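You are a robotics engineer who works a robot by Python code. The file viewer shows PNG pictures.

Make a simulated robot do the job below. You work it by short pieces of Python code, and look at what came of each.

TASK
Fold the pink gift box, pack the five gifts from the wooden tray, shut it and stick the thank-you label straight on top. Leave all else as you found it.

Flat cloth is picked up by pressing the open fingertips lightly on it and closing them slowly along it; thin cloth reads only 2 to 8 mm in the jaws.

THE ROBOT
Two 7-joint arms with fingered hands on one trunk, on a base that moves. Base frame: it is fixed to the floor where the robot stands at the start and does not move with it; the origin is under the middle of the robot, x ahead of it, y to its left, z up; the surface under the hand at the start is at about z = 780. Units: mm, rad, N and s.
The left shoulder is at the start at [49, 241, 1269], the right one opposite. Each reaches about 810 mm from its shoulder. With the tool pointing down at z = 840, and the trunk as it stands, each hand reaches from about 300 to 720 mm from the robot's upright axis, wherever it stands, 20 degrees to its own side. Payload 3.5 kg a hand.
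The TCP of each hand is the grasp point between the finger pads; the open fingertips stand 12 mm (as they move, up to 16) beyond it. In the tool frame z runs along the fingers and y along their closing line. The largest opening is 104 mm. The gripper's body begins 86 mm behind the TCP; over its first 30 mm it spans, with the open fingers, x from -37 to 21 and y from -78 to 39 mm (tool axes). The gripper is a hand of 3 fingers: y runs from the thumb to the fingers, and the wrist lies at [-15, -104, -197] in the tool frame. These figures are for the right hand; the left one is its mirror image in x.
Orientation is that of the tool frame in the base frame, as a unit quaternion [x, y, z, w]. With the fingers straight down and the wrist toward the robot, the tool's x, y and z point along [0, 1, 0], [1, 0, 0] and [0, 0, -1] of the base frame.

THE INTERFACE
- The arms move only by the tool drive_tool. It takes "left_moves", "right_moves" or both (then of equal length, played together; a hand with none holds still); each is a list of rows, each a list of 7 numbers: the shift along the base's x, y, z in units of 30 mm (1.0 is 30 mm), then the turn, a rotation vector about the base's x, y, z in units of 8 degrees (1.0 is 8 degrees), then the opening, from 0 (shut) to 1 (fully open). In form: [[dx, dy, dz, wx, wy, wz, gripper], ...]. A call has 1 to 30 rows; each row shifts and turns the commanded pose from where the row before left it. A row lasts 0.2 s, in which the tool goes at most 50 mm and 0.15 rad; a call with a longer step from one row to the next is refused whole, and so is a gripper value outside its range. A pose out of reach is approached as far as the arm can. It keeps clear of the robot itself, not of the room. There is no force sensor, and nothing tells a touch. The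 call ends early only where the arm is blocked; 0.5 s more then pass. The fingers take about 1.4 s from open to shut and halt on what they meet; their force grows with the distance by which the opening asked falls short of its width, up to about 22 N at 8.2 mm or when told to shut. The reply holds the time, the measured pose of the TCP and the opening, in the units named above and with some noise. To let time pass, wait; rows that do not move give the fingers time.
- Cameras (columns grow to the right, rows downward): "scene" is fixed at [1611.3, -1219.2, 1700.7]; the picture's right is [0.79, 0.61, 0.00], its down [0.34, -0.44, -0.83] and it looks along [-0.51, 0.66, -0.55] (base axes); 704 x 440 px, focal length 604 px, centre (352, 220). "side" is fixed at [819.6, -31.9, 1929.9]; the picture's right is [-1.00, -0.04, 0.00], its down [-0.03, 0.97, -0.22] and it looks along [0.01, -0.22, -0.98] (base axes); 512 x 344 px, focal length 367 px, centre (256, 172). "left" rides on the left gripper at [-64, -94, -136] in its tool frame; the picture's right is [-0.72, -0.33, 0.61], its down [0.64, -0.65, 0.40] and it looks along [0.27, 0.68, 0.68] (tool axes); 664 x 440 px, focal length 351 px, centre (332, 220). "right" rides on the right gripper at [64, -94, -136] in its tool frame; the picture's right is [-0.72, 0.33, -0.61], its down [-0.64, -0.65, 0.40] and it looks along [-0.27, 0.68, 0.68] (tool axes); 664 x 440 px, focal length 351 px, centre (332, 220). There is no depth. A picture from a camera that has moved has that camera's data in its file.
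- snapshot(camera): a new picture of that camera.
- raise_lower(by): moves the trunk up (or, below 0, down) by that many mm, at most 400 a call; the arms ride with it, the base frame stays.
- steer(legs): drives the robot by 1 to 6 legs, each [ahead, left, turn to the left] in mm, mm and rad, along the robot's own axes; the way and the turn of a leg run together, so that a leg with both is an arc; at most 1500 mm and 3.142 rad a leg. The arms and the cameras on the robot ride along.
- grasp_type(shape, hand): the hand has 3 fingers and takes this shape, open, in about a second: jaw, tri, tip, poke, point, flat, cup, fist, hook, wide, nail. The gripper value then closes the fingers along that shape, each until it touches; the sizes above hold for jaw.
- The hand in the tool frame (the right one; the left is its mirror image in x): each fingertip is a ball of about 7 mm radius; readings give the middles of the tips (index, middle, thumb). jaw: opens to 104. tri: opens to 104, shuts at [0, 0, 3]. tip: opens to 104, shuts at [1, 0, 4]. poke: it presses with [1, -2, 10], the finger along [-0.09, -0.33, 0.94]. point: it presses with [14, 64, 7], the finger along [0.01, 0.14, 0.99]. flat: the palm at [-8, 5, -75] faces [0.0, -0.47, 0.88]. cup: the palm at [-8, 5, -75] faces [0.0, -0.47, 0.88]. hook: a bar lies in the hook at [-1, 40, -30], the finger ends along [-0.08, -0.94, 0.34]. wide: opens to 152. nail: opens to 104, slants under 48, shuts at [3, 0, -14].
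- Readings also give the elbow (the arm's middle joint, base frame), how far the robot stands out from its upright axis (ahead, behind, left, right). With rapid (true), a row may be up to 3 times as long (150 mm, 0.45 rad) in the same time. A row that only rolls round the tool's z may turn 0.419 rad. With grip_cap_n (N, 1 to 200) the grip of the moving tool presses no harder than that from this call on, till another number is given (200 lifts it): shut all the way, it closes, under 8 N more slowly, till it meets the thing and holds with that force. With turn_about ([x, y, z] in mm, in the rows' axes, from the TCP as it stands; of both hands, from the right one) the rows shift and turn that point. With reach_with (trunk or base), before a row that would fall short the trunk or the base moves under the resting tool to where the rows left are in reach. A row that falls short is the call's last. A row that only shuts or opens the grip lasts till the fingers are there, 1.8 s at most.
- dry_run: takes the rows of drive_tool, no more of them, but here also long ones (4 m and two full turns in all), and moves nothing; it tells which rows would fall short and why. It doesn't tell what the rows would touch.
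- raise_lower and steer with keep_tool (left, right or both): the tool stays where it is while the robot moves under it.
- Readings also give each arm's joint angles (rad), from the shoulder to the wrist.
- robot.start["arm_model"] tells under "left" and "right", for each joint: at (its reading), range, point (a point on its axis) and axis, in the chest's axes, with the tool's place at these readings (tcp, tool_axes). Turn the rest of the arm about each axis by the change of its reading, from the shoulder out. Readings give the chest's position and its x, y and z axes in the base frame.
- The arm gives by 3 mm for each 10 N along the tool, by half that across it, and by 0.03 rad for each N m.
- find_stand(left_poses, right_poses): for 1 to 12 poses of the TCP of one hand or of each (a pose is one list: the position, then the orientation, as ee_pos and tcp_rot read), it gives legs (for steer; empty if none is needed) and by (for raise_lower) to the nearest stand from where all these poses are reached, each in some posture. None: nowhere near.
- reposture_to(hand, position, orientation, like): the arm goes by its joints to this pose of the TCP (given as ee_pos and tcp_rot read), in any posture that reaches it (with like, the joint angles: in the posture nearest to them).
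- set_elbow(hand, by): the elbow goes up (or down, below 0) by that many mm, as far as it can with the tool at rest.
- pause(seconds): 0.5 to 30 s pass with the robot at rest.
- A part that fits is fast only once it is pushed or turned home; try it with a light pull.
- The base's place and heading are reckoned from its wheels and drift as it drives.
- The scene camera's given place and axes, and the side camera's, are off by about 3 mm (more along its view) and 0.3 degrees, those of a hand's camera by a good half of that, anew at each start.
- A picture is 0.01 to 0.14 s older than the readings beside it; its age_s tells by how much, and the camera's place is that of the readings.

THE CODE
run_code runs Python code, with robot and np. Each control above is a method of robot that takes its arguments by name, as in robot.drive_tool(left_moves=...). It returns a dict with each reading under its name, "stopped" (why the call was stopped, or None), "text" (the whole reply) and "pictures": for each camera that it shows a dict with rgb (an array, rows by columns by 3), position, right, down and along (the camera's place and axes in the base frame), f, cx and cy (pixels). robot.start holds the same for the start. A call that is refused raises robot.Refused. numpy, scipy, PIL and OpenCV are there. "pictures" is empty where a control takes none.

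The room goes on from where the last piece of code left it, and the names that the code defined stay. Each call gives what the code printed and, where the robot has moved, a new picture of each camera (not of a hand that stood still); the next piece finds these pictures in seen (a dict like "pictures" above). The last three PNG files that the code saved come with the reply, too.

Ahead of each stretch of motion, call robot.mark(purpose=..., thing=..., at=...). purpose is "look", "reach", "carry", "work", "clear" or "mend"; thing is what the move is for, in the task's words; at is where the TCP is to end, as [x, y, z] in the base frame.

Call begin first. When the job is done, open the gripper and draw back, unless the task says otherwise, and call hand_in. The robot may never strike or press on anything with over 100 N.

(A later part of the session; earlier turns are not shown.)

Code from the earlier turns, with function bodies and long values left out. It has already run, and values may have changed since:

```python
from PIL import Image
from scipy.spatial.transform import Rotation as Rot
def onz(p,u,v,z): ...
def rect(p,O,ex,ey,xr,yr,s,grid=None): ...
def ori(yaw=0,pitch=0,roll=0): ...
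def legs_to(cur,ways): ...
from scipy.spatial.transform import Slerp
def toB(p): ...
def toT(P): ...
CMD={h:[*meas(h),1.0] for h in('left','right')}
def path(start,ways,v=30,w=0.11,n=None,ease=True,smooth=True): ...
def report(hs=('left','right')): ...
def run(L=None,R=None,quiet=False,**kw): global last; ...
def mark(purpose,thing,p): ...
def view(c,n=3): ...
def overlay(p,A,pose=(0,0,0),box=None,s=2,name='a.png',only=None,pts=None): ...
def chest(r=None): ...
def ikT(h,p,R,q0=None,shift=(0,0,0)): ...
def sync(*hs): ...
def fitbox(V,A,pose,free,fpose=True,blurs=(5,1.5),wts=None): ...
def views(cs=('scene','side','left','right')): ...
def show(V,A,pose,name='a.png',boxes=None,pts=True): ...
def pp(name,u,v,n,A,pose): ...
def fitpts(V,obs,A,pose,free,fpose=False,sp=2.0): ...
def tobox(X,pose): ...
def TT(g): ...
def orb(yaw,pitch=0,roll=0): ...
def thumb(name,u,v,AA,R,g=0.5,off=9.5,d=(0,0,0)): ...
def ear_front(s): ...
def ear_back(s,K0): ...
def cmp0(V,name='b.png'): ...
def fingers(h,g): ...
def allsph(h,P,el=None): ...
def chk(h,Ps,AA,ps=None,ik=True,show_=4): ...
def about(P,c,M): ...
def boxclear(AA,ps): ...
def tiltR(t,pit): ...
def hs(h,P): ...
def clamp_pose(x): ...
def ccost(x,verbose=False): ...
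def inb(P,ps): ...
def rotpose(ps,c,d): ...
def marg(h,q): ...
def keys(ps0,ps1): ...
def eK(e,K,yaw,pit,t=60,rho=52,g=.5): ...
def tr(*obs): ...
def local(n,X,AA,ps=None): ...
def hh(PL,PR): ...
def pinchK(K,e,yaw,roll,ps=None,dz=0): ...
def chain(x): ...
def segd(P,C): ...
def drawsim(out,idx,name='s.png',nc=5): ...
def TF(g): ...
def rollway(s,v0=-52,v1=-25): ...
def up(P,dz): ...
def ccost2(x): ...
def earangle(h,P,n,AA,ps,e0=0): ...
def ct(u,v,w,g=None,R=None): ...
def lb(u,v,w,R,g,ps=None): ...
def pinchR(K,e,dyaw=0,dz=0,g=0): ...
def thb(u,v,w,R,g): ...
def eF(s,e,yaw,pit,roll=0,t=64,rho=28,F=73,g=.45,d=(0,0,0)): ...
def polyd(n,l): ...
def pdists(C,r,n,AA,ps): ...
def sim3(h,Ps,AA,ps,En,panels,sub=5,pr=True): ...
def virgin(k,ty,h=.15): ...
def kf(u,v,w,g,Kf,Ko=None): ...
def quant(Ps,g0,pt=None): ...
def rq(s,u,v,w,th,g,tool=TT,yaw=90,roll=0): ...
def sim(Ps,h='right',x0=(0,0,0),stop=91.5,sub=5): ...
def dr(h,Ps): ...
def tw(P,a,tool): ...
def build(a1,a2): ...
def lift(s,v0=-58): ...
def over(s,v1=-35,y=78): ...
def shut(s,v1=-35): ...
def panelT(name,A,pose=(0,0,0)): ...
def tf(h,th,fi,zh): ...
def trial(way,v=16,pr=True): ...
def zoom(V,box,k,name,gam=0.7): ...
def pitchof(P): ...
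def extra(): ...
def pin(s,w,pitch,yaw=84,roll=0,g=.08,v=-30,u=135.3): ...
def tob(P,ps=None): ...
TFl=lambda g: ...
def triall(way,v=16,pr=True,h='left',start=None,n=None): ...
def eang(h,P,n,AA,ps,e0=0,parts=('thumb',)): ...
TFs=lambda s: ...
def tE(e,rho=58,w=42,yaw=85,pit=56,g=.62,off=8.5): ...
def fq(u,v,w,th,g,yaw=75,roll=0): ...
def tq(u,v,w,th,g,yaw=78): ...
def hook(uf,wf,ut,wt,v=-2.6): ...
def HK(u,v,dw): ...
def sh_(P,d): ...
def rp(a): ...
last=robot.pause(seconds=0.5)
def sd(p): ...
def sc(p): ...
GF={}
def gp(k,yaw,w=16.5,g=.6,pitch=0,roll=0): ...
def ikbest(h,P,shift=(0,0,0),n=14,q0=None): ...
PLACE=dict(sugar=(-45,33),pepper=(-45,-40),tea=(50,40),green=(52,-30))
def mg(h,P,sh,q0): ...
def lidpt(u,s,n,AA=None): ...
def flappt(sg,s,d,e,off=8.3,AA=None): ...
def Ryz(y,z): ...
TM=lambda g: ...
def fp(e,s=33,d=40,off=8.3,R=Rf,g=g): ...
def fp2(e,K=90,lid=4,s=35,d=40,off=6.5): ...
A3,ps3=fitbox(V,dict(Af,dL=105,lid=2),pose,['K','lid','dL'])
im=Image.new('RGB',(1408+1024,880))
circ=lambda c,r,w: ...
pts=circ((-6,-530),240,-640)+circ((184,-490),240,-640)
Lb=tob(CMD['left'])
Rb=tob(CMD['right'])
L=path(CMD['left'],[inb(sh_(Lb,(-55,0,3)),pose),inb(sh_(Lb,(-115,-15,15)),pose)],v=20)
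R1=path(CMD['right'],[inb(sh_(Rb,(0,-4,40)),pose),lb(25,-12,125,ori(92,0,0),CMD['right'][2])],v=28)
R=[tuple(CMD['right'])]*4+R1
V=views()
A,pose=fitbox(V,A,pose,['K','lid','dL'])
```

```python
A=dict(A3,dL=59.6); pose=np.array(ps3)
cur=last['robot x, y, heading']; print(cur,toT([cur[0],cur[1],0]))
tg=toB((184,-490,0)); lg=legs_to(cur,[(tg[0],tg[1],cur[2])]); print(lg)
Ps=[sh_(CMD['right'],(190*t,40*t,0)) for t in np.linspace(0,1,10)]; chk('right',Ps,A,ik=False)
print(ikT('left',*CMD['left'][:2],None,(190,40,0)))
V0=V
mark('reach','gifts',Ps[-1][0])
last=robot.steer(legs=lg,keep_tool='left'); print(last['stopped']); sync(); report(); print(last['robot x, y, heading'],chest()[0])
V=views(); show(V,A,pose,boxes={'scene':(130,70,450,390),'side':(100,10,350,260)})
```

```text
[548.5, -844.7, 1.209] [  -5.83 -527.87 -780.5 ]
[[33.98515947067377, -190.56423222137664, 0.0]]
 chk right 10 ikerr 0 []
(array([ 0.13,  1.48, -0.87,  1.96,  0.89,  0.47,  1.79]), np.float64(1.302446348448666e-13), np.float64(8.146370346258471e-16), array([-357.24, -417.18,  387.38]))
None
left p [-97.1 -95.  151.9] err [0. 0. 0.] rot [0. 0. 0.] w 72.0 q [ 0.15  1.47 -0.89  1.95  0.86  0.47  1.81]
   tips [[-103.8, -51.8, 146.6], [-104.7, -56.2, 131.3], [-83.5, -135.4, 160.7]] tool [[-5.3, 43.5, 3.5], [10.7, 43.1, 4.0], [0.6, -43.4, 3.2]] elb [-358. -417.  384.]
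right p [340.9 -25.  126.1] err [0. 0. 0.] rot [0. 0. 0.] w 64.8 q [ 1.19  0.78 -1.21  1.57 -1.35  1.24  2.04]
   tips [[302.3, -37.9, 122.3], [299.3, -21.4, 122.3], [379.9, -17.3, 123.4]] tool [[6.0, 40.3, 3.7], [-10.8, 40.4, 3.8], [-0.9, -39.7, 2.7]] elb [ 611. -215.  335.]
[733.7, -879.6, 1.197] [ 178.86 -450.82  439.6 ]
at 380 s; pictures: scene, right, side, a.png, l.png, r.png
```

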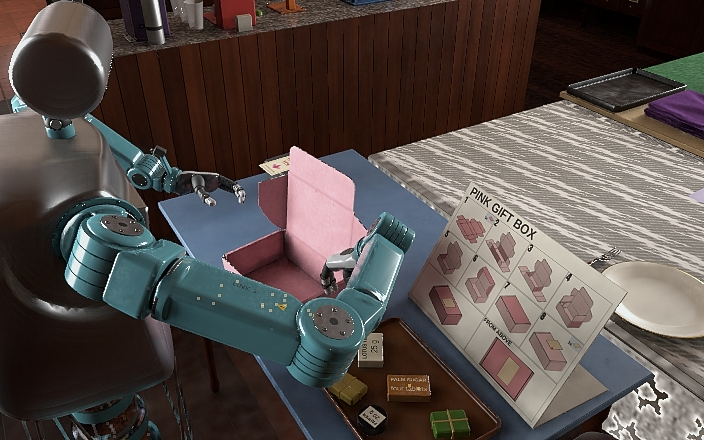

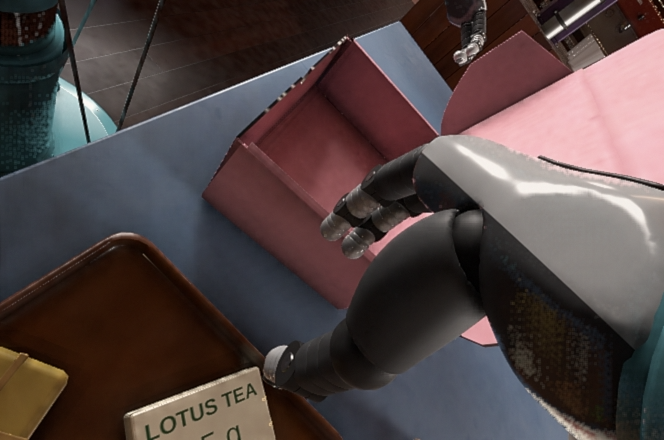

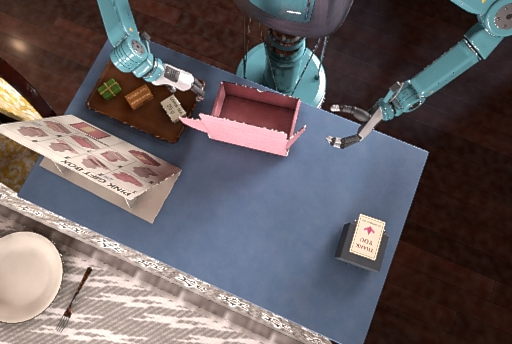

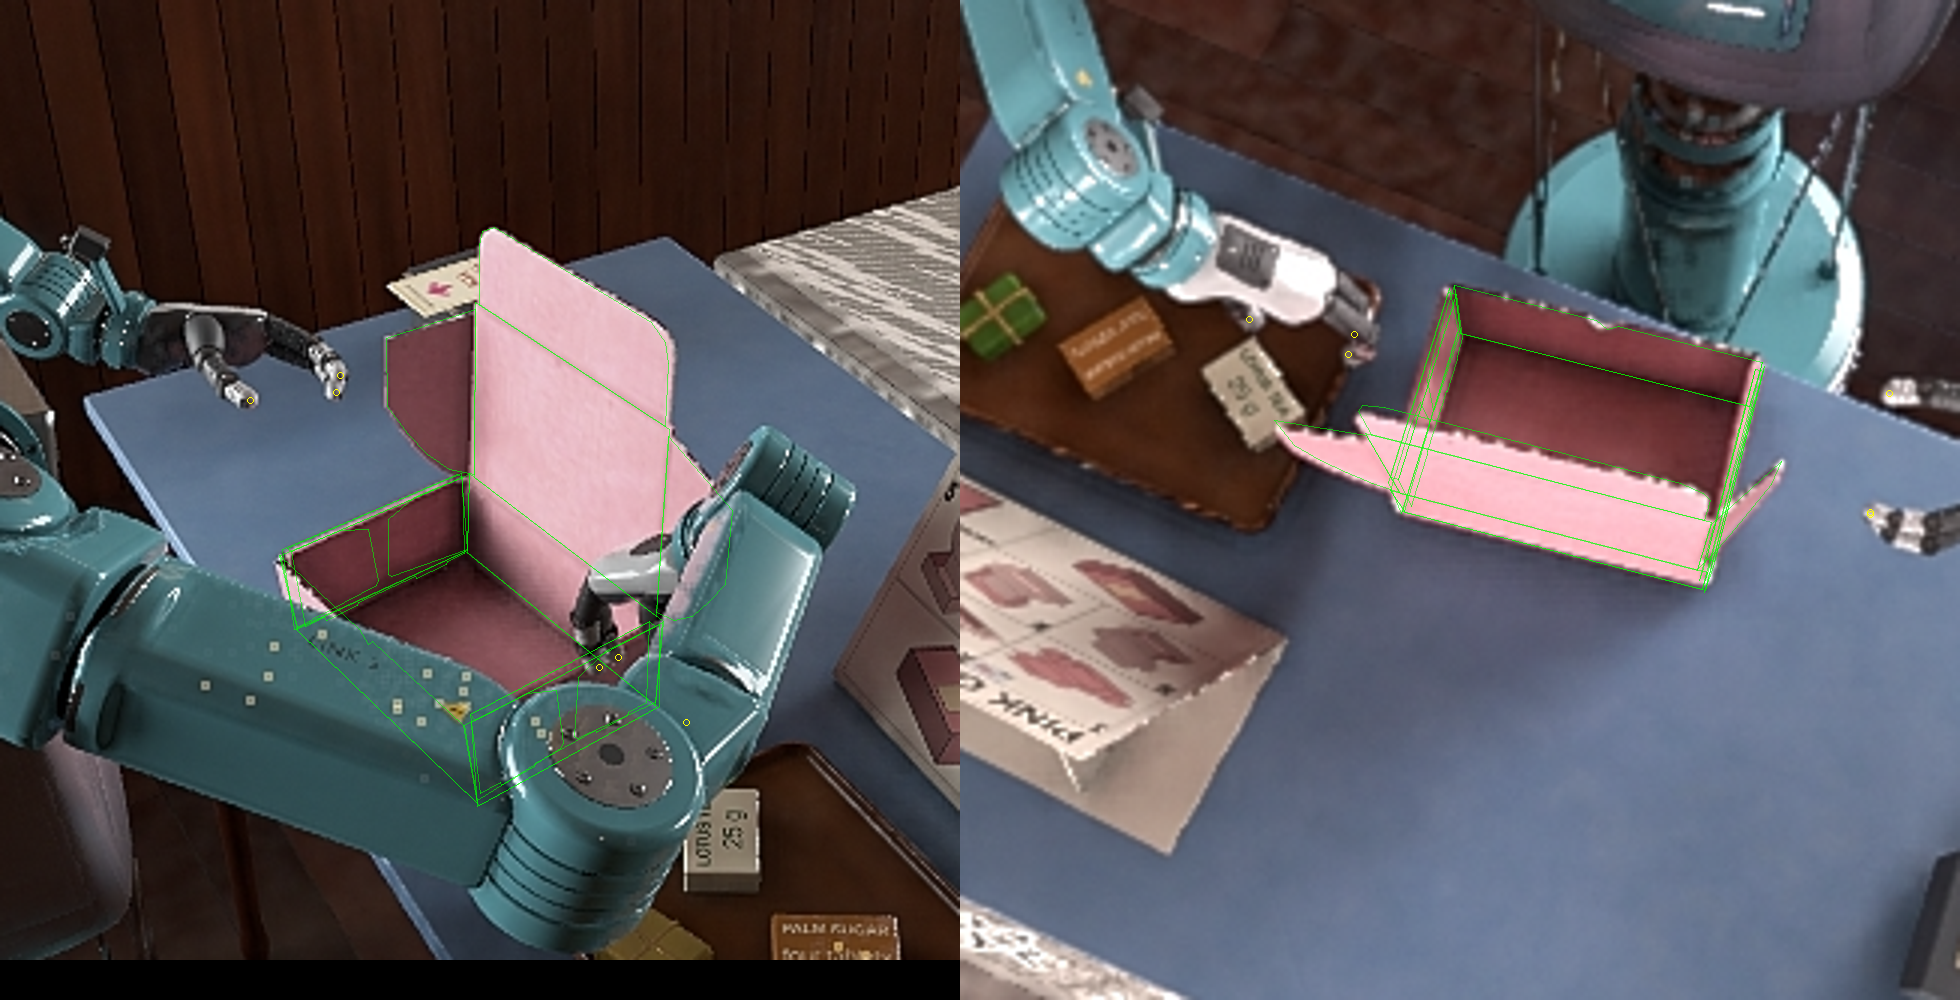

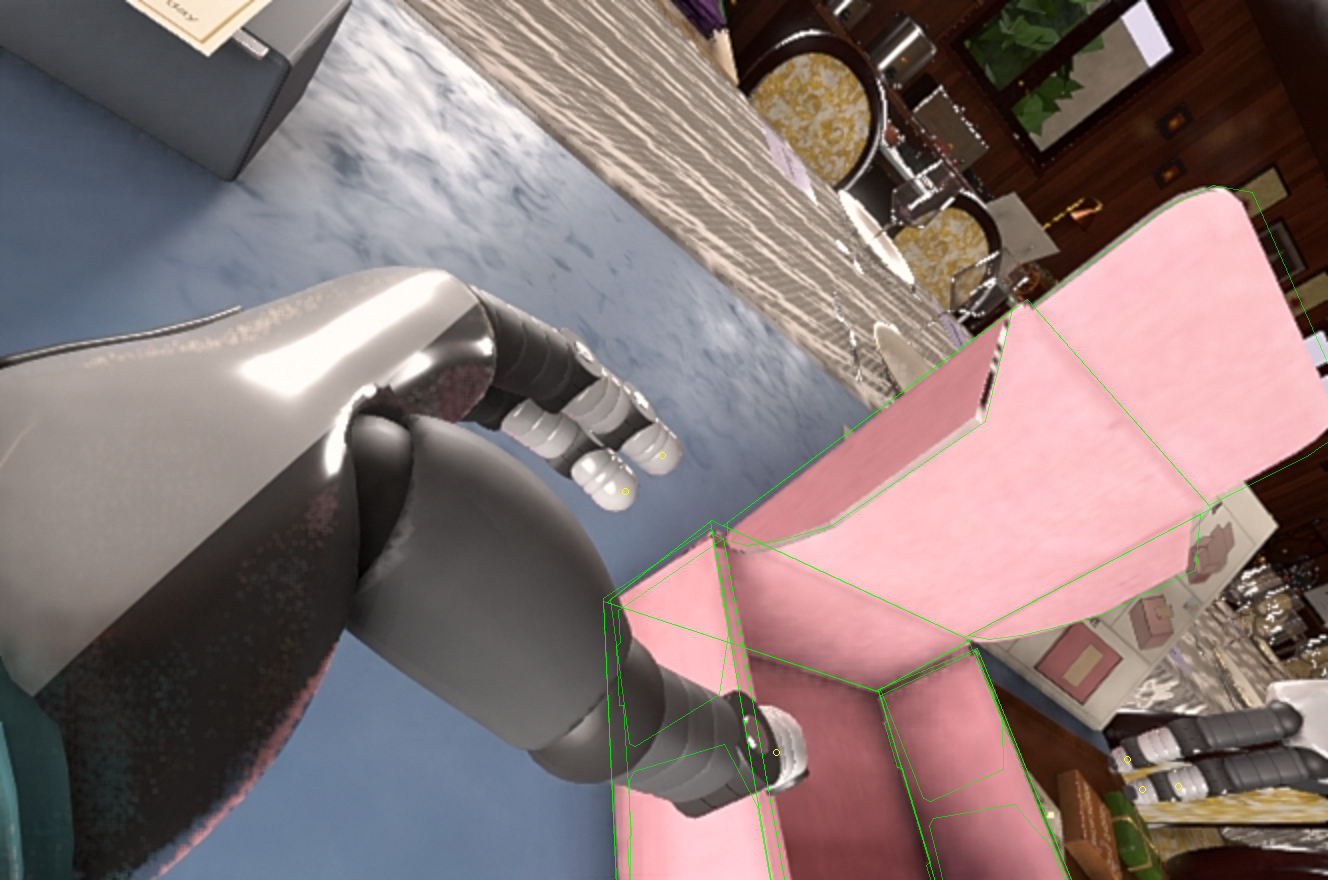

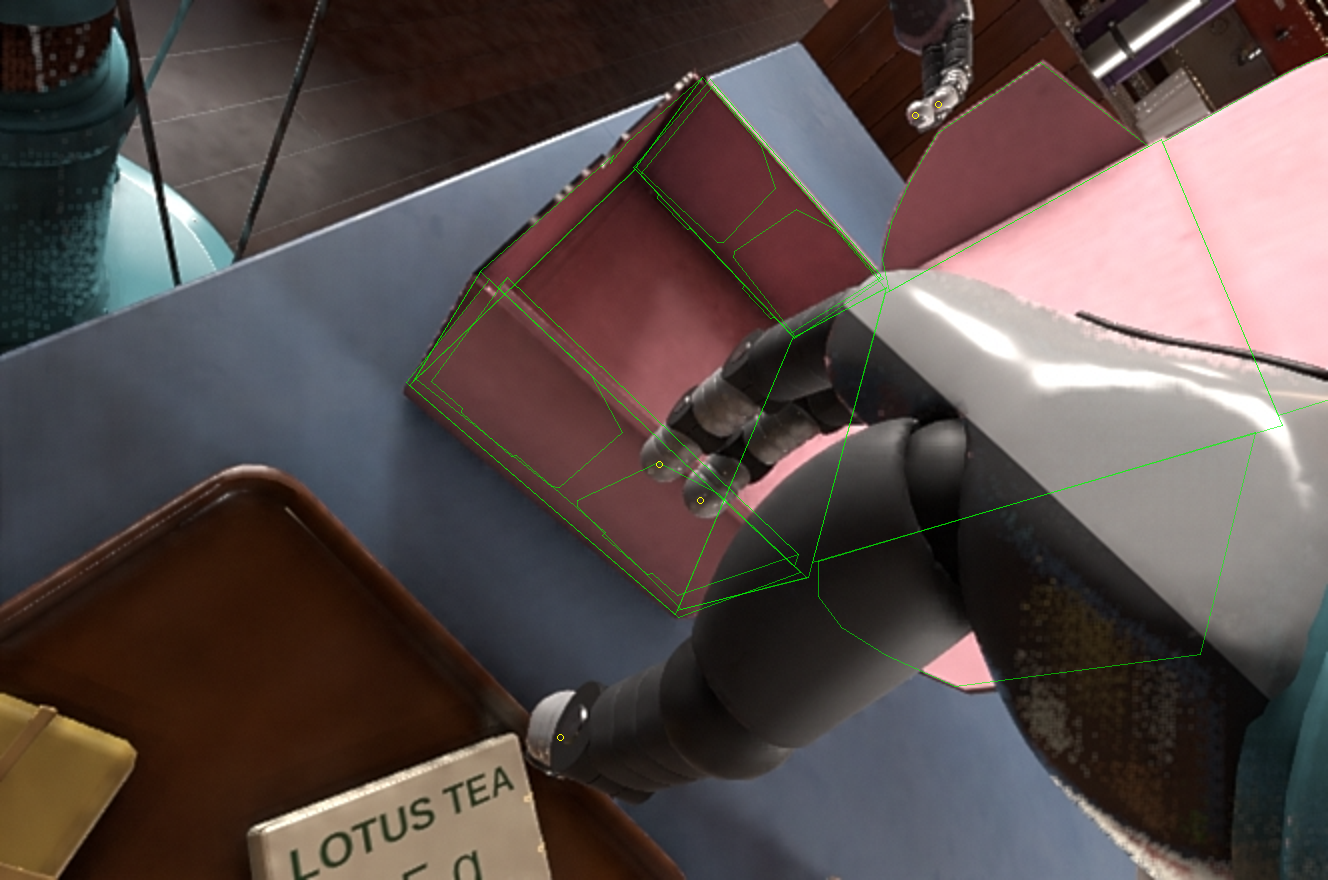

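```python
def gcorn(k,w=None):
    G=GF[k]; a=np.radians(G['ang']); e=np.array([np.cos(a),np.sin(a),0]); f=np.array([-e[1],e[0],0]); c=np.array(G['c'],float)
    return [c+e*G['L']/2*i+f*G['W']/2*j for i,j in((1,1),(1,-1),(-1,-1),(-1,1))]
print(np.round(gcorn('tea'),1)); print(np.round(gcorn('yellow'),1))
for x,y in[(247,828),(517,733),(138,748)]: print(onz(V['right'],x/2,y/2,23.5).round(1))
gpts=lambda:[p for k in GF if k!='pepper' for p in gcorn(k)]+[GF['pepper']['c']]
overlay(V['side'],None,pose,(80,40,220,150),8,'a.png',pts=gpts()); overlay(V['scene'],None,pose,(300,310,510,440),6,'b.png',pts=gpts())
for k,y in [('tea',147.5),('sugar',58.7),('yellow',107.8),('green',62.9),('pepper',80)]:
    P=gp(k,y); print(k,dr('right',[P]))
```

```text
[[343.    5.6  23.9]
 [370.5  48.9  23.9]
 [437.    6.5  23.9]
 [409.4 -36.7  23.9]]
[[ 473.5  -55.9   21.7]
 [ 487.5  -99.4   21.7]
 [ 428.8 -118.3   21.7]
 [ 414.8  -74.7   21.7]]
[413.1 -38.9  23.5]
[344.    7.4  23.5]
[416.  -73.9  23.5]
tea every row is in reach
sugar every row is in reach
yellow every row is in reach
green every row is in reach
pepper every row is in reach
at 380 s; pictures: scene, side, a.png, b.png
```

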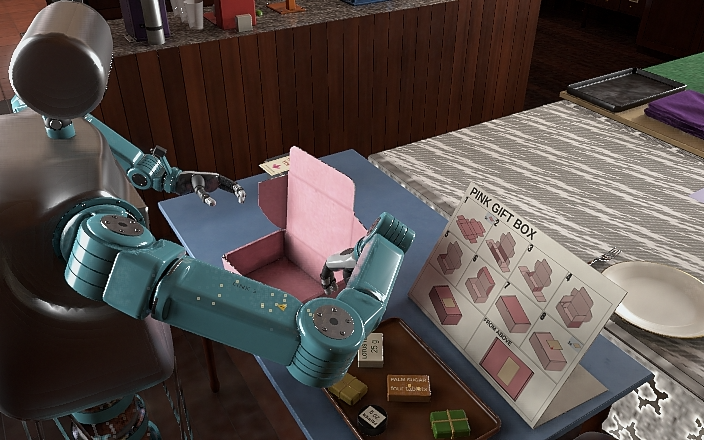

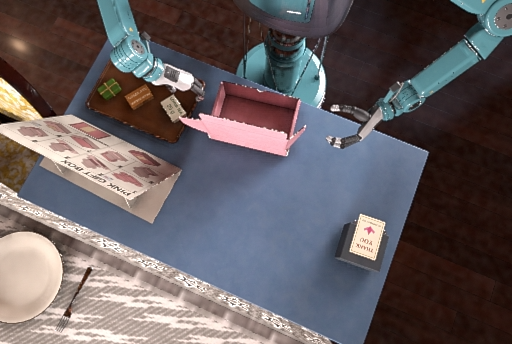

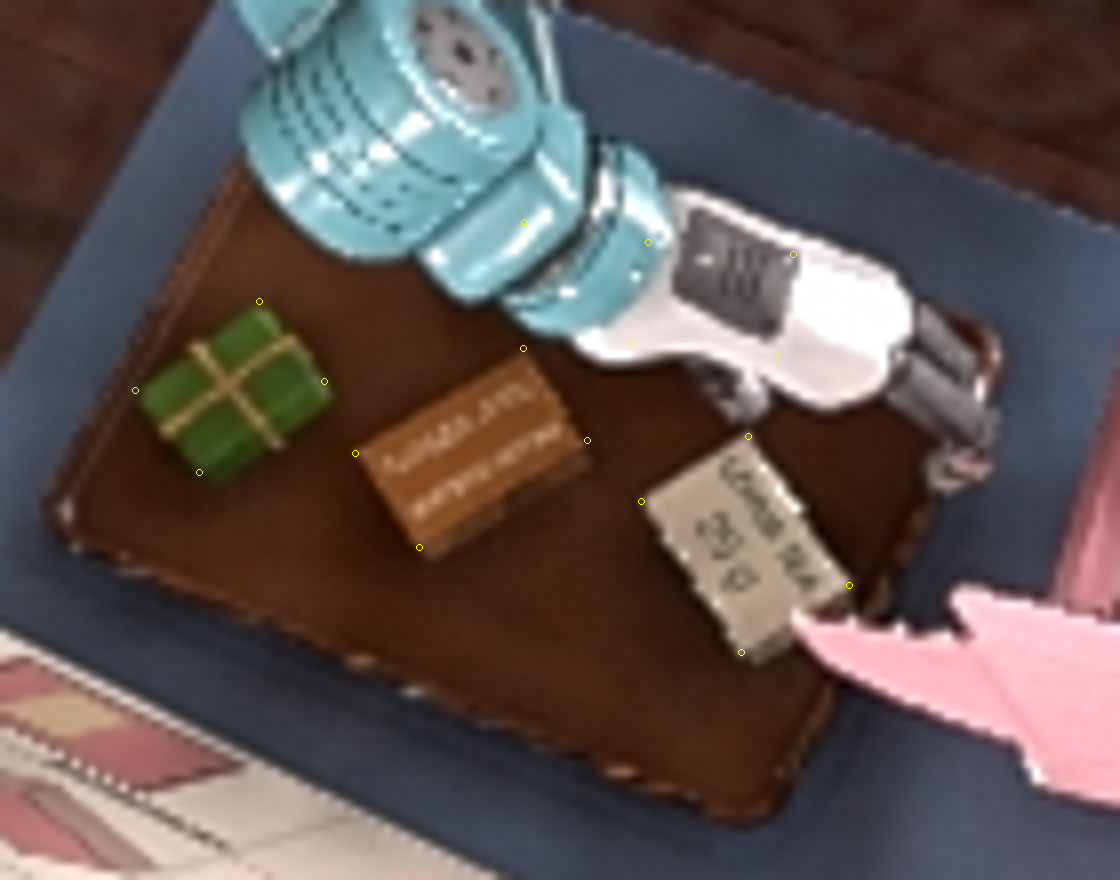

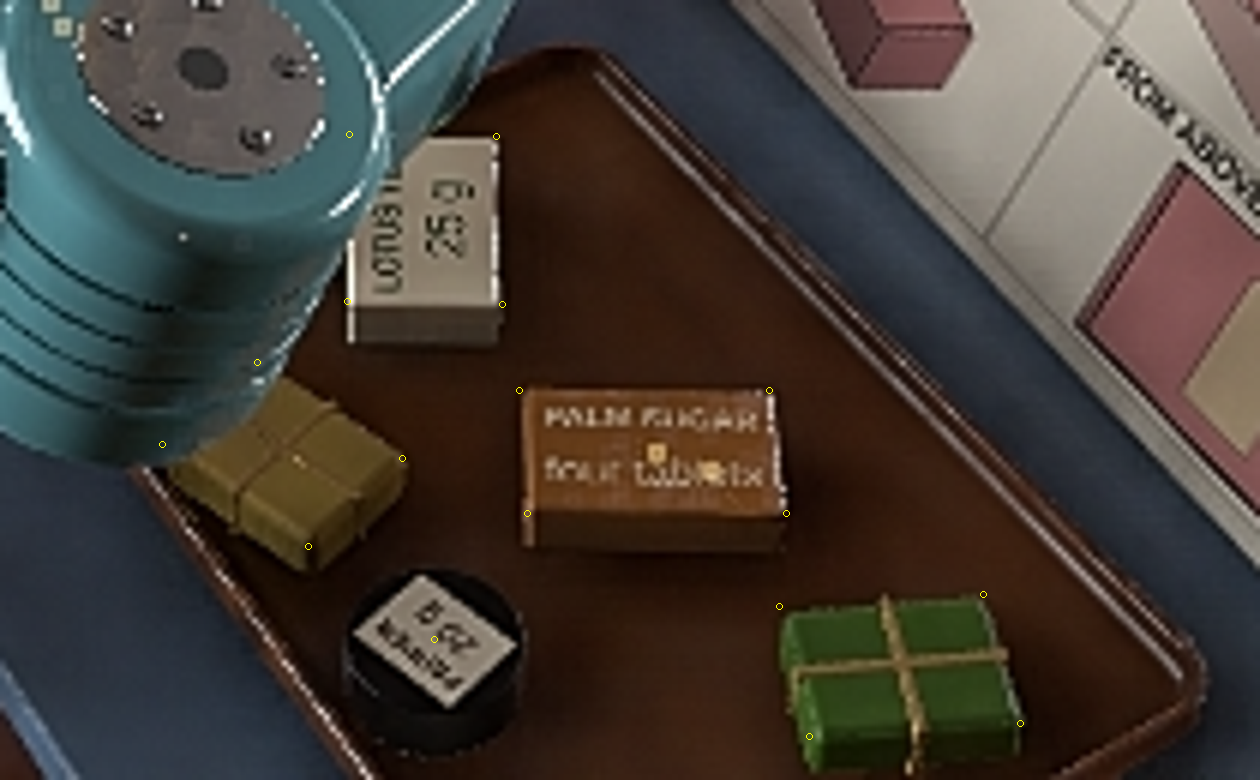

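```python
RL=-10
PK={'tea':(147.5,51,(0,0)),'sugar':(58.7,50,(0,0)),'yellow':(107.8,62,(-4,1)),'pepper':(88,55,(2,0)),'green':(62.9,47,(8,2))}
MG={'tea':28,'sugar':28,'yellow':20,'pepper':26,'green':17}
PL={'tea':(50,34,0),'sugar':(-45,34,0),'yellow':(50,-38,0),'pepper':(-45,-39,0),'green':(50,32,20)}
def pickpose(k):
    y,wd,(dx,dy)=PK[k]; R=ori(y,0,0); return (np.r_[GF[k]['c'][:2],19]+R[:,0]*dx+R[:,1]*dy,ori(y,0,RL),(wd+MG[k])/104)
def reachpath(k,st,inbox=True):
    P=pickpose(k); ways=[]
    if inbox:
        b=tob(st); ways+=[inb((b[0]+[0,-3,45],b[1],b[2]),pose),lb(max(b[0][0],0)+25,min(b[0][1],10)-8,118,b[1],b[2])]
        m=Slerp([0,1],Rot.from_matrix([st[1],P[1]]))(.45).as_matrix(); ways+=[(inb((np.array([175,-15,125.]),m,0),pose)[0],m,P[2])]
    ways+=[up(P,50),P]
    return quant(path(st,ways,v=38,w=.125),st[2])
def placepose(k):
    u,v,w=PL[k]; dx=PK[k][2][0]; return lb(u,v-dx,18+w,ori(90,0,RL),0)
def carrypath(k,st):
    P=placepose(k); b=tob(P); m=Slerp([0,1],Rot.from_matrix([st[1],P[1]]))(.7).as_matrix()
    return path(st,[up(st,45),(inb((np.array([185,-15,128.]),m,0),pose)[0],m,0),lb(max(b[0][0],0)+25,min(b[0][1],10)-8,122,b[1],0),inb((b[0]+[0,-3,45],b[1],0),pose),P],v=36,w=.125)
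st=tuple(CMD['right'])
for i,k in enumerate(['tea','sugar','yellow','pepper','green']):
    Ps=reachpath(k,st,i>0); print(k); chk('right',Ps,A); g=PK[k][1]/104
    Q=carrypath(k,(Ps[-1][0],Ps[-1][1],0)); chk('right',[(p,R,g) for p,R,_ in Q],A); st=(Q[-1][0],Q[-1][1],g+.2); chk('right',[st,st],A)
```

```text
tea
 chk right 10 ikerr 0 [('fing', 'tray', -8, '@9'), ('thumb', 'tray', -8, '@9')]
 chk right 15 ikerr 0 [('fing', 'base', 4, '@14'), ('thumb', 'base', 5, '@14'), ('fing', 'tray', 7, '@0'), ('thumb', 'tray', 8, '@0'), ('thenar', 'rR', 22, '@14'), ('thenar', 'IR', 22, '@14')]
 chk right 2 ikerr 0 [('fing', 'base', 4, '@1'), ('thumb', 'base', 5, '@1'), ('thumb', 'IR', 19, '@0'), ('thenar', 'IR', 22, '@1')]
sugar
 chk right 15 ikerr 0 [('fing', 'tray', -8, '@14'), ('thumb', 'tray', -8, '@14'), ('thumb', 'IR', 14, '@2'), ('thumb', 'rR', 15, '@2'), ('thenar', 'IR', 26, '@0'), ('fing', 'base', 28, '@0')]
 chk right 19 ikerr 0 [('fing', 'base', 4, '@18'), ('thumb', 'base', 5, '@18'), ('fing', 'tray', 7, '@0'), ('thumb', 'tray', 8, '@0'), ('fing', 'IL', 11, '@18'), ('fing', 'rL', 11, '@16')]
 chk right 2 ikerr 0 [('fing', 'base', 4, '@1'), ('thumb', 'base', 5, '@1'), ('fing', 'IL', 8, '@1')]
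yellow
 chk right 16 ikerr 0 [('fing', 'tray', -8, '@15'), ('thumb', 'tray', -8, '@15'), ('fing', 'IL', 8, '@0'), ('fing', 'rL', 8, '@1'), ('thumb', 'base', 29, '@0'), ('thumb', 'rR', 29, '@6')]
 chk right 14 ikerr 0 [('fing', 'base', 4, '@13'), ('thumb', 'base', 5, '@13'), ('fing', 'tray', 7, '@0'), ('thumb', 'tray', 8, '@0'), ('thenar', 'F', 18, '@13'), ('thumb', 'IR', 19, '@10')]
 chk right 2 ikerr 0 [('fing', 'base', 4, '@1'), ('thumb', 'base', 5, '@1'), ('thumb', 'IR', 15, '@0'), ('thenar', 'F', 18, '@1'), ('palm', 'F', 22, '@1'), ('fing', 'F', 24, '@0')]
pepper
 chk right 16 ikerr 0 [('fing', 'tray', -8, '@15'), ('thumb', 'tray', -8, '@15'), ('thumb', 'IR', 8, '@2'), ('thumb', 'rR', 14, '@2'), ('thenar', 'F', 22, '@0'), ('fing', 'base', 27, '@0')]
 chk right 19 ikerr 0 [('fing', 'base', 4, '@18'), ('thumb', 'base', 5, '@18'), ('fing', 'tray', 8, '@0'), ('thumb', 'tray', 9, '@0'), ('fing', 'IL', 9, '@17'), ('thenar', 'F', 11, '@18')]
 chk right 2 ikerr 0 [('fing', 'base', 4, '@1'), ('thumb', 'base', 5, '@1'), ('fing', 'IL', 7, '@0'), ('thenar', 'F', 11, '@0'), ('palm', 'F', 15, '@0'), ('fing', 'F', 17, '@0')]
green
 chk right 21 ikerr 0 [('fing', 'tray', -8, '@20'), ('thumb', 'tray', -8, '@20'), ('fing', 'IL', 7, '@0'), ('fing', 'rL', 10, '@1'), ('thenar', 'F', 17, '@0'), ('fing', 'F', 20, '@0')]
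 chk right 19 ikerr 0 [('fing', 'tray', 7, '@0'), ('thumb', 'tray', 8, '@0'), ('thenar', 'IR', 24, '@18'), ('fing', 'base', 24, '@18'), ('thumb', 'base', 25, '@18'), ('thumb', 'IR', 28, '@18')]
 chk right 2 ikerr 0 [('thumb', 'IR', 20, '@0'), ('thenar', 'IR', 24, '@0'), ('fing', 'base', 24, '@1')]
at 380 s; pictures: none, as the robot has not moved
```

```python
PL['sugar']=(-42,34,0); PL['pepper']=(-41,-38,0)
def grip(k,inbox=True,pre=[]):
    Ps=reachpath(k,tuple(CMD['right']),inbox); print(dr('right',Ps[:30]))
    mark('reach',NM[k],Ps[-1][0])
    return run(None,Ps+[(Ps[-1][0],Ps[-1][1],0)],grip_cap_n=9)
NM={'tea':'gift (lotus tea)','sugar':'gift (palm sugar)','yellow':'gift (yellow parcel)','pepper':'gift (pepper tin)','green':'gift (green parcel)'}
grip('tea',False)
```

```text
every row is in reach
right p [388.5   6.2  18.5] err [-1.4  0.1 -0.5] rot [ 0.  -0.3  0.2] w 46.5 q [ 1.18  0.44 -1.28  0.76 -1.35  1.61  0.75]
   tips [[378.4, -21.1, 13.3], [364.2, -11.3, 16.3], [405.6, 33.8, 15.1]] tool [[6.8, 28.5, 4.0], [-10.7, 27.8, 4.0], [0.2, -32.5, 3.5]] elb [ 517. -178.  303.]
at 384 s; pictures: scene, right, side
```

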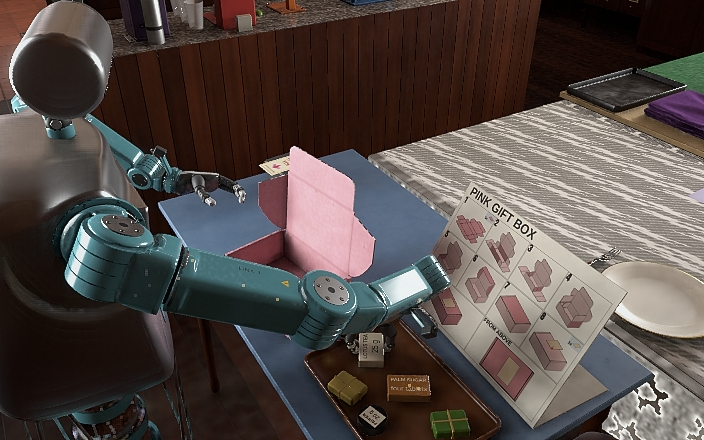

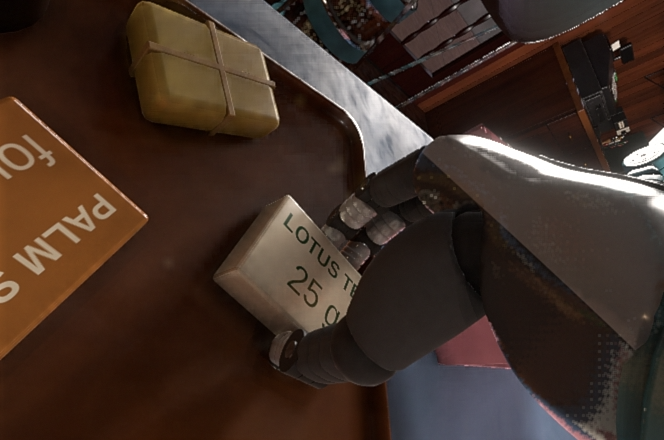

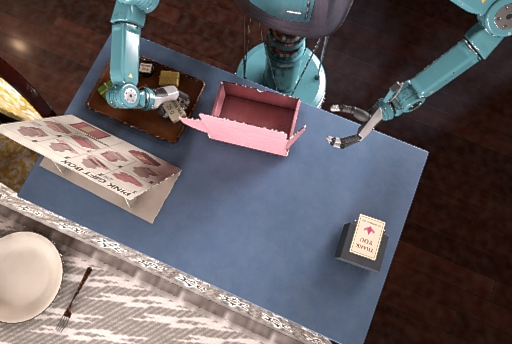

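```python
def carry(k):
    Q=carrypath(k,tuple(CMD['right'])); print(dr('right',Q[:30]))
    mark('carry',NM[k],Q[-1][0]); return run(None,Q)
carry('tea')
```

```text
every row is in reach
right p [169.1 -13.1  19.8] err [-0.6 -0.1  1.8] rot [-0.3 -0.1  0.3] w 43.9 q [ 1.05  0.34 -1.33  1.35 -1.75  0.89  2.18]
   tips [[143.0, -22.1, 14.8], [139.9, -6.1, 17.6], [201.2, -7.9, 16.4]] tool [[5.8, 27.1, 4.0], [-10.7, 27.8, 4.0], [0.2, -32.5, 3.5]] elb [ 489. -189.  267.]
at 388 s; pictures: scene, right, side
```

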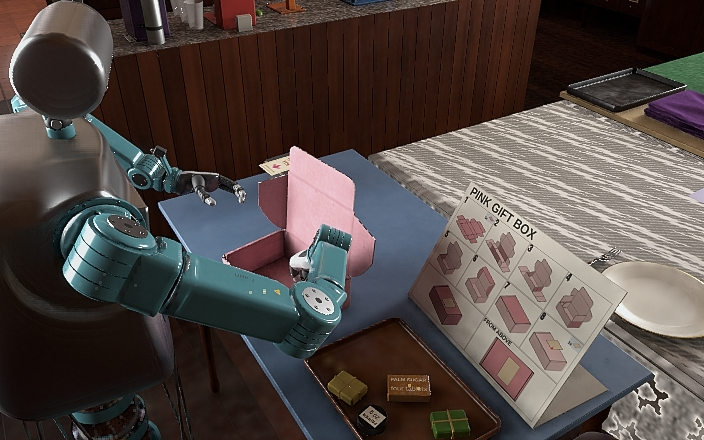

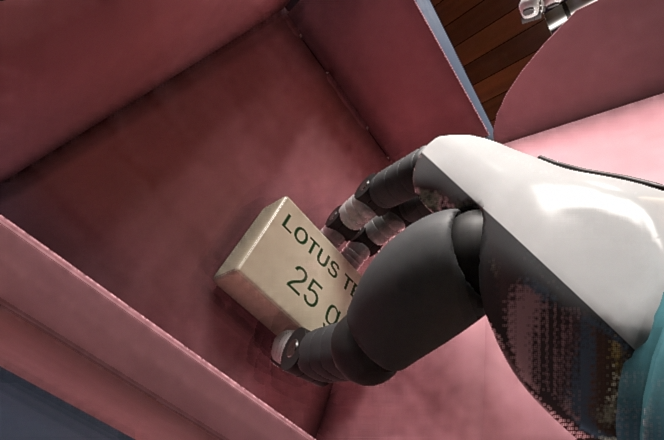

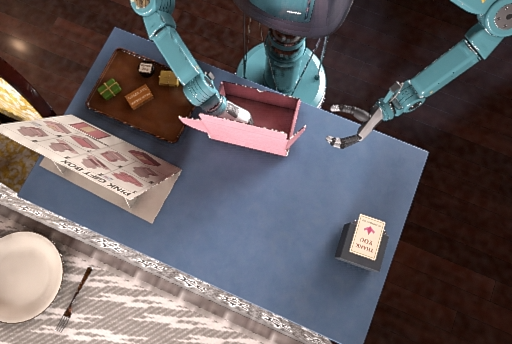

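```python
p=view('right',1)
print([tobox(onz(p,x,y,23.5),pose).round(1) for x,y in[(287,197),(236,266)]])
def placepose(k):
    u,v,w=PL[k]; dx=PK[k][2][0]; return lb(u,v-dx,19.2+w,ori(90,0,RL),0)
def release(k):
    P=CMD['right']; mark('clear',NM[k],P[0]); return run(None,[(P[0],P[1],(PK[k][1]+17)/104)],quiet=True)
release('tea') and grip('sugar')
```

```text
[array([27.5, -8.1, 23.5]), array([74.2, -9.2, 23.5])]
every row is in reach
right p [512.3  11.9  19.2] err [-0.2 -0.6  0.2] rot [-0.  -0.1  0.4] w 45.7 q [ 0.85  1.07 -1.15  1.5  -1.52  0.64  2.21]
   tips [[485.0, 23.1, 14.2], [493.9, 36.2, 16.4], [541.1, -4.6, 16.2]] tool [[5.2, 29.2, 4.1], [-10.7, 28.3, 4.7], [0.0, -33.2, 3.1]] elb [ 672. -307.  322.]
at 394 s; pictures: scene, right, side
```

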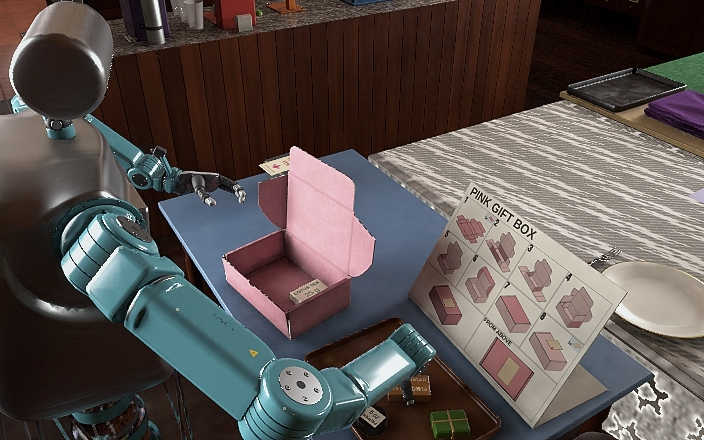

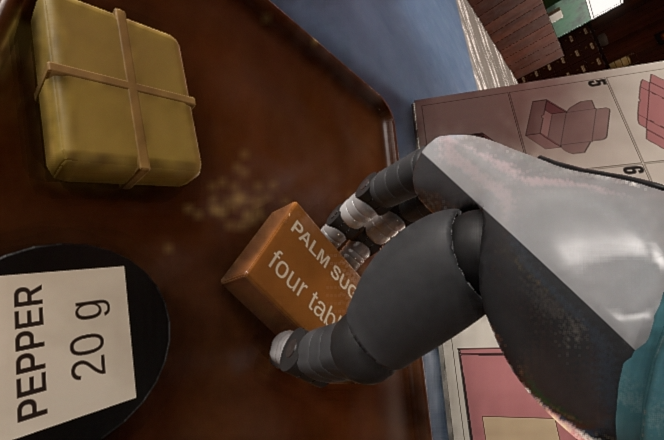

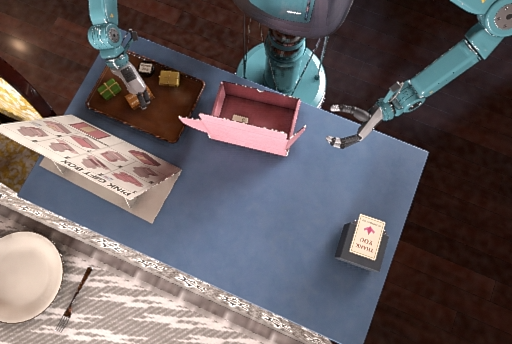

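```python
p=view('right',1)
rect(p,(0,0,23),(1,0,0),(0,1,0),(400,600),(-140,60),5,grid=20).save('a.png')
carry('sugar')
```

```text
every row is in reach
right p [ 76.3 -27.5  20.1] err [-2.4 -1.4  0.9] rot [-0.3  0.1  0. ] w 43.9 q [ 1.07  0.09 -1.38  1.19 -1.86  0.85  2.32]
   tips [[48.0, -36.1, 15.2], [46.7, -20.1, 18.0], [107.3, -22.2, 17.3]] tool [[5.2, 29.2, 4.1], [-11.1, 28.2, 4.1], [-0.3, -31.5, 2.8]] elb [ 413. -182.  269.]
at 398 s; pictures: scene, right, side, a.png
```

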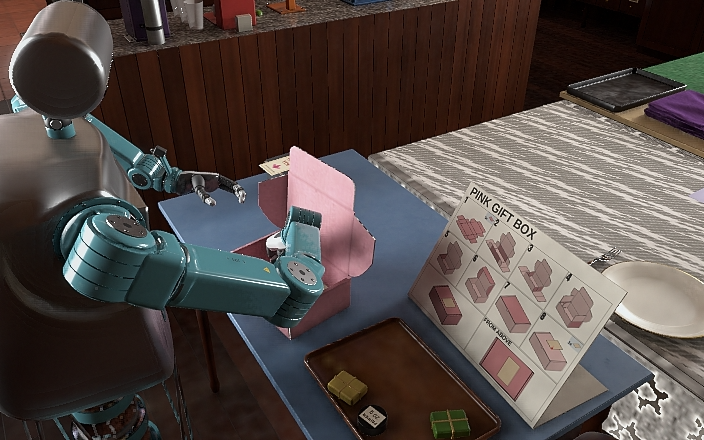

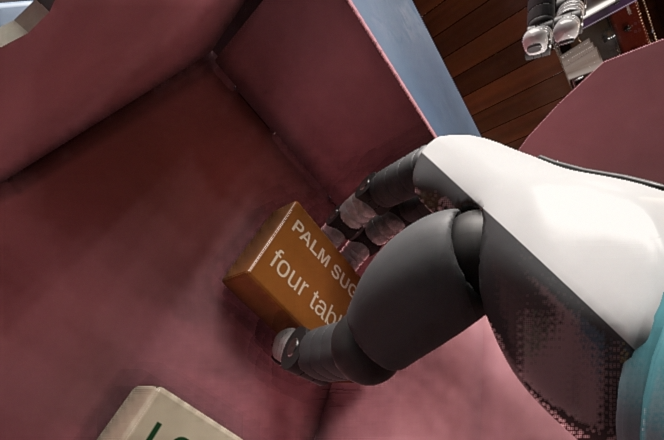

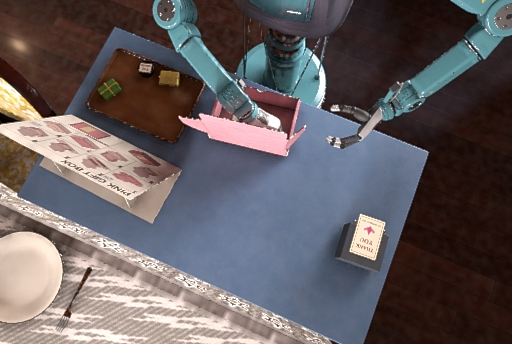

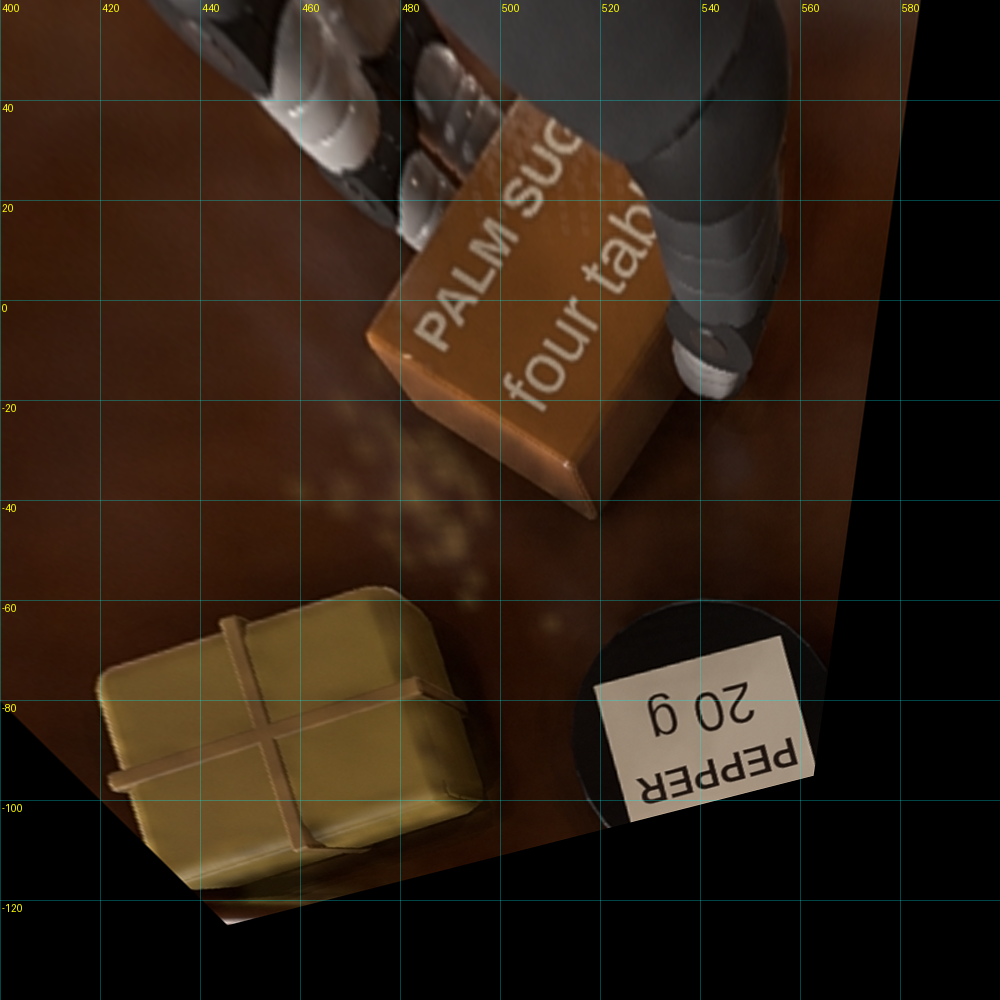

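```python
p=view('right',1)
print([tobox(onz(p,x,y,23.5),pose).round(1) for x,y in[(295,202),(243,275),(157,387)]])
GF['yellow']['c'][:2]=(452,-87); GF['pepper']['c'][:2]=(540,-86.5); PK['yellow']=(107,62,(-4,0))
release('sugar') and grip('yellow')
```

```text
[array([-70. ,  -3.8,  23.5]), array([-20.3,  -5.5,  23.5]), array([27.6, -8.8, 23.5])]
every row is in reach
right p [450.6 -83.3  20.5] err [-0.2 -0.2  1.5] rot [-0.1  0.2 -0. ] w 62.0 q [ 0.86  1.07 -1.2   1.62 -1.26  1.    1.44]
   tips [[417.4, -98.9, 15.9], [411.7, -83.6, 18.5], [488.7, -71.5, 18.0]] tool [[5.9, 36.3, 3.8], [-10.6, 37.3, 4.0], [0.2, -39.9, 2.4]] elb [ 671. -307.  322.]
at 404 s; pictures: scene, right, side
```

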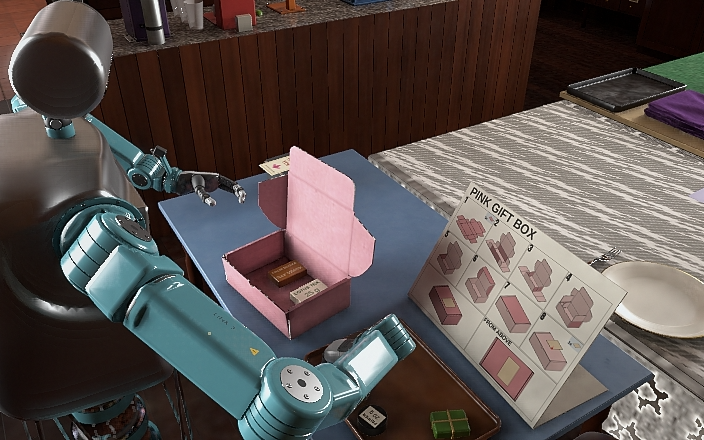

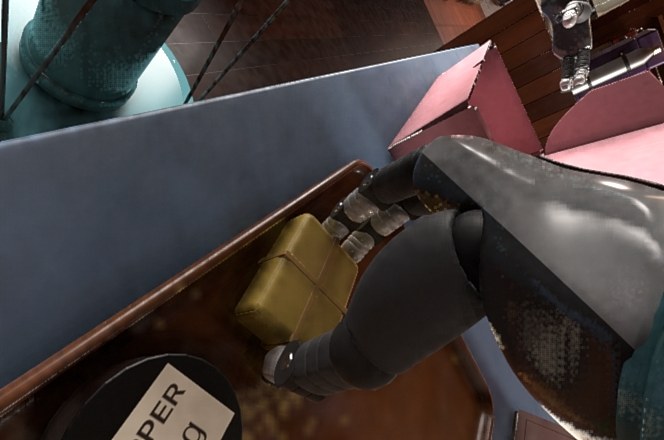

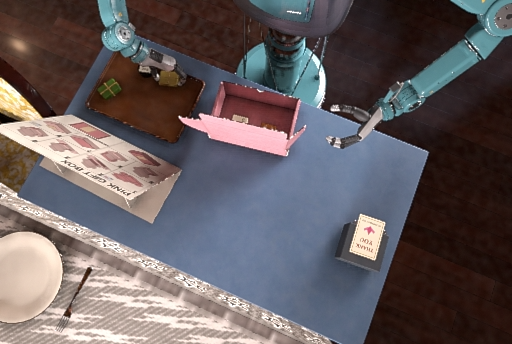

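```python
PL['yellow']=(50,-38,1.3)
carry('yellow')
```

```text
every row is in reach
right p [178.3 -82.2  20.1] err [-1.1 -2.  -0.4] rot [-0.1 -0.1  0.4] w 59.2 q [ 1.    0.48 -1.41  1.68 -1.95  0.84  2.45]
   tips [[143.2, -92.8, 15.3], [141.1, -74.9, 18.3], [216.2, -74.3, 16.9]] tool [[5.9, 36.3, 3.8], [-12.4, 35.7, 3.9], [-1.5, -38.6, 3.6]] elb [ 529. -210.  262.]
at 408 s; pictures: scene, right, side
```

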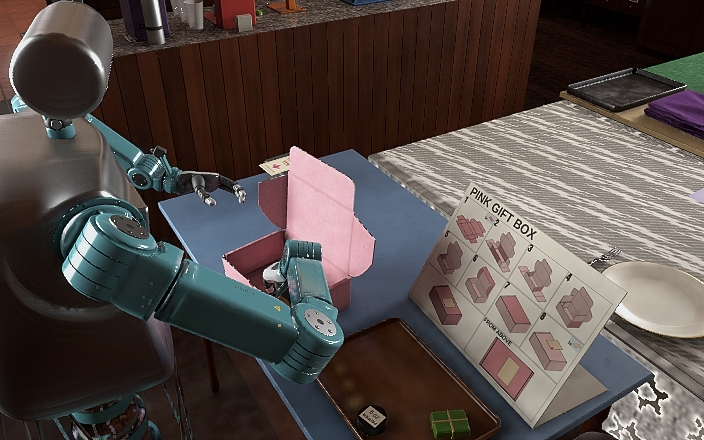

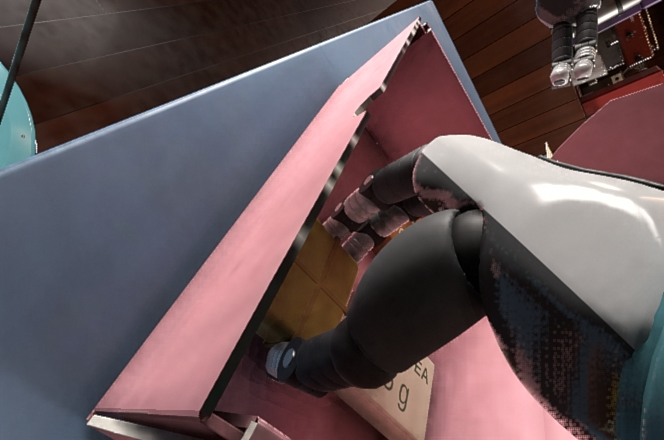

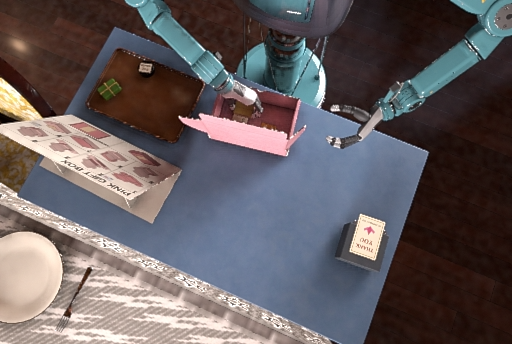

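```python
def reachpath(k,st,inbox=True):
    P=pickpose(k); ways=[]
    if inbox:
        b=tob(st); ways+=[inb((b[0]+[0,0,45],b[1],b[2]),pose),lb(min(max(b[0][0],0)+25,62),min(b[0][1],10)-4,118,b[1],b[2])]
        m=Slerp([0,1],Rot.from_matrix([st[1],P[1]]))(.45).as_matrix(); ways+=[(inb((np.array([175,-30,125.]),m,0),pose)[0],m,P[2])]
    ways+=[up(P,50),P]
    return quant(path(st,ways,v=38,w=.125),st[2])
chk('right',reachpath('pepper',(CMD['right'][0],CMD['right'][1],.76)),A)
release('yellow') and grip('pepper')
```

```text
chk right 16 ikerr 0 [('fing', 'tray', -8, '@15'), ('thumb', 'tray', -8, '@15'), ('thumb', 'IR', 12, '@2'), ('thumb', 'rR', 15, '@2'), ('thenar', 'F', 25, '@0'), ('fing', 'base', 29, '@0')]
every row is in reach
right p [539.  -89.8  21.1] err [-0.9 -1.3  2.1] rot [-0.3  0.2  0.4] w 46.6 q [ 0.77  1.27 -1.19  1.59 -1.08  0.83  1.42]
   tips [[509.9, -94.6, 15.8], [510.7, -78.0, 19.6], [573.7, -89.7, 18.4]] tool [[6.4, 28.9, 4.4], [-10.6, 28.6, 3.4], [-0.7, -34.7, 2.7]] elb [ 697. -348.  355.]
at 414 s; pictures: scene, right, side
```

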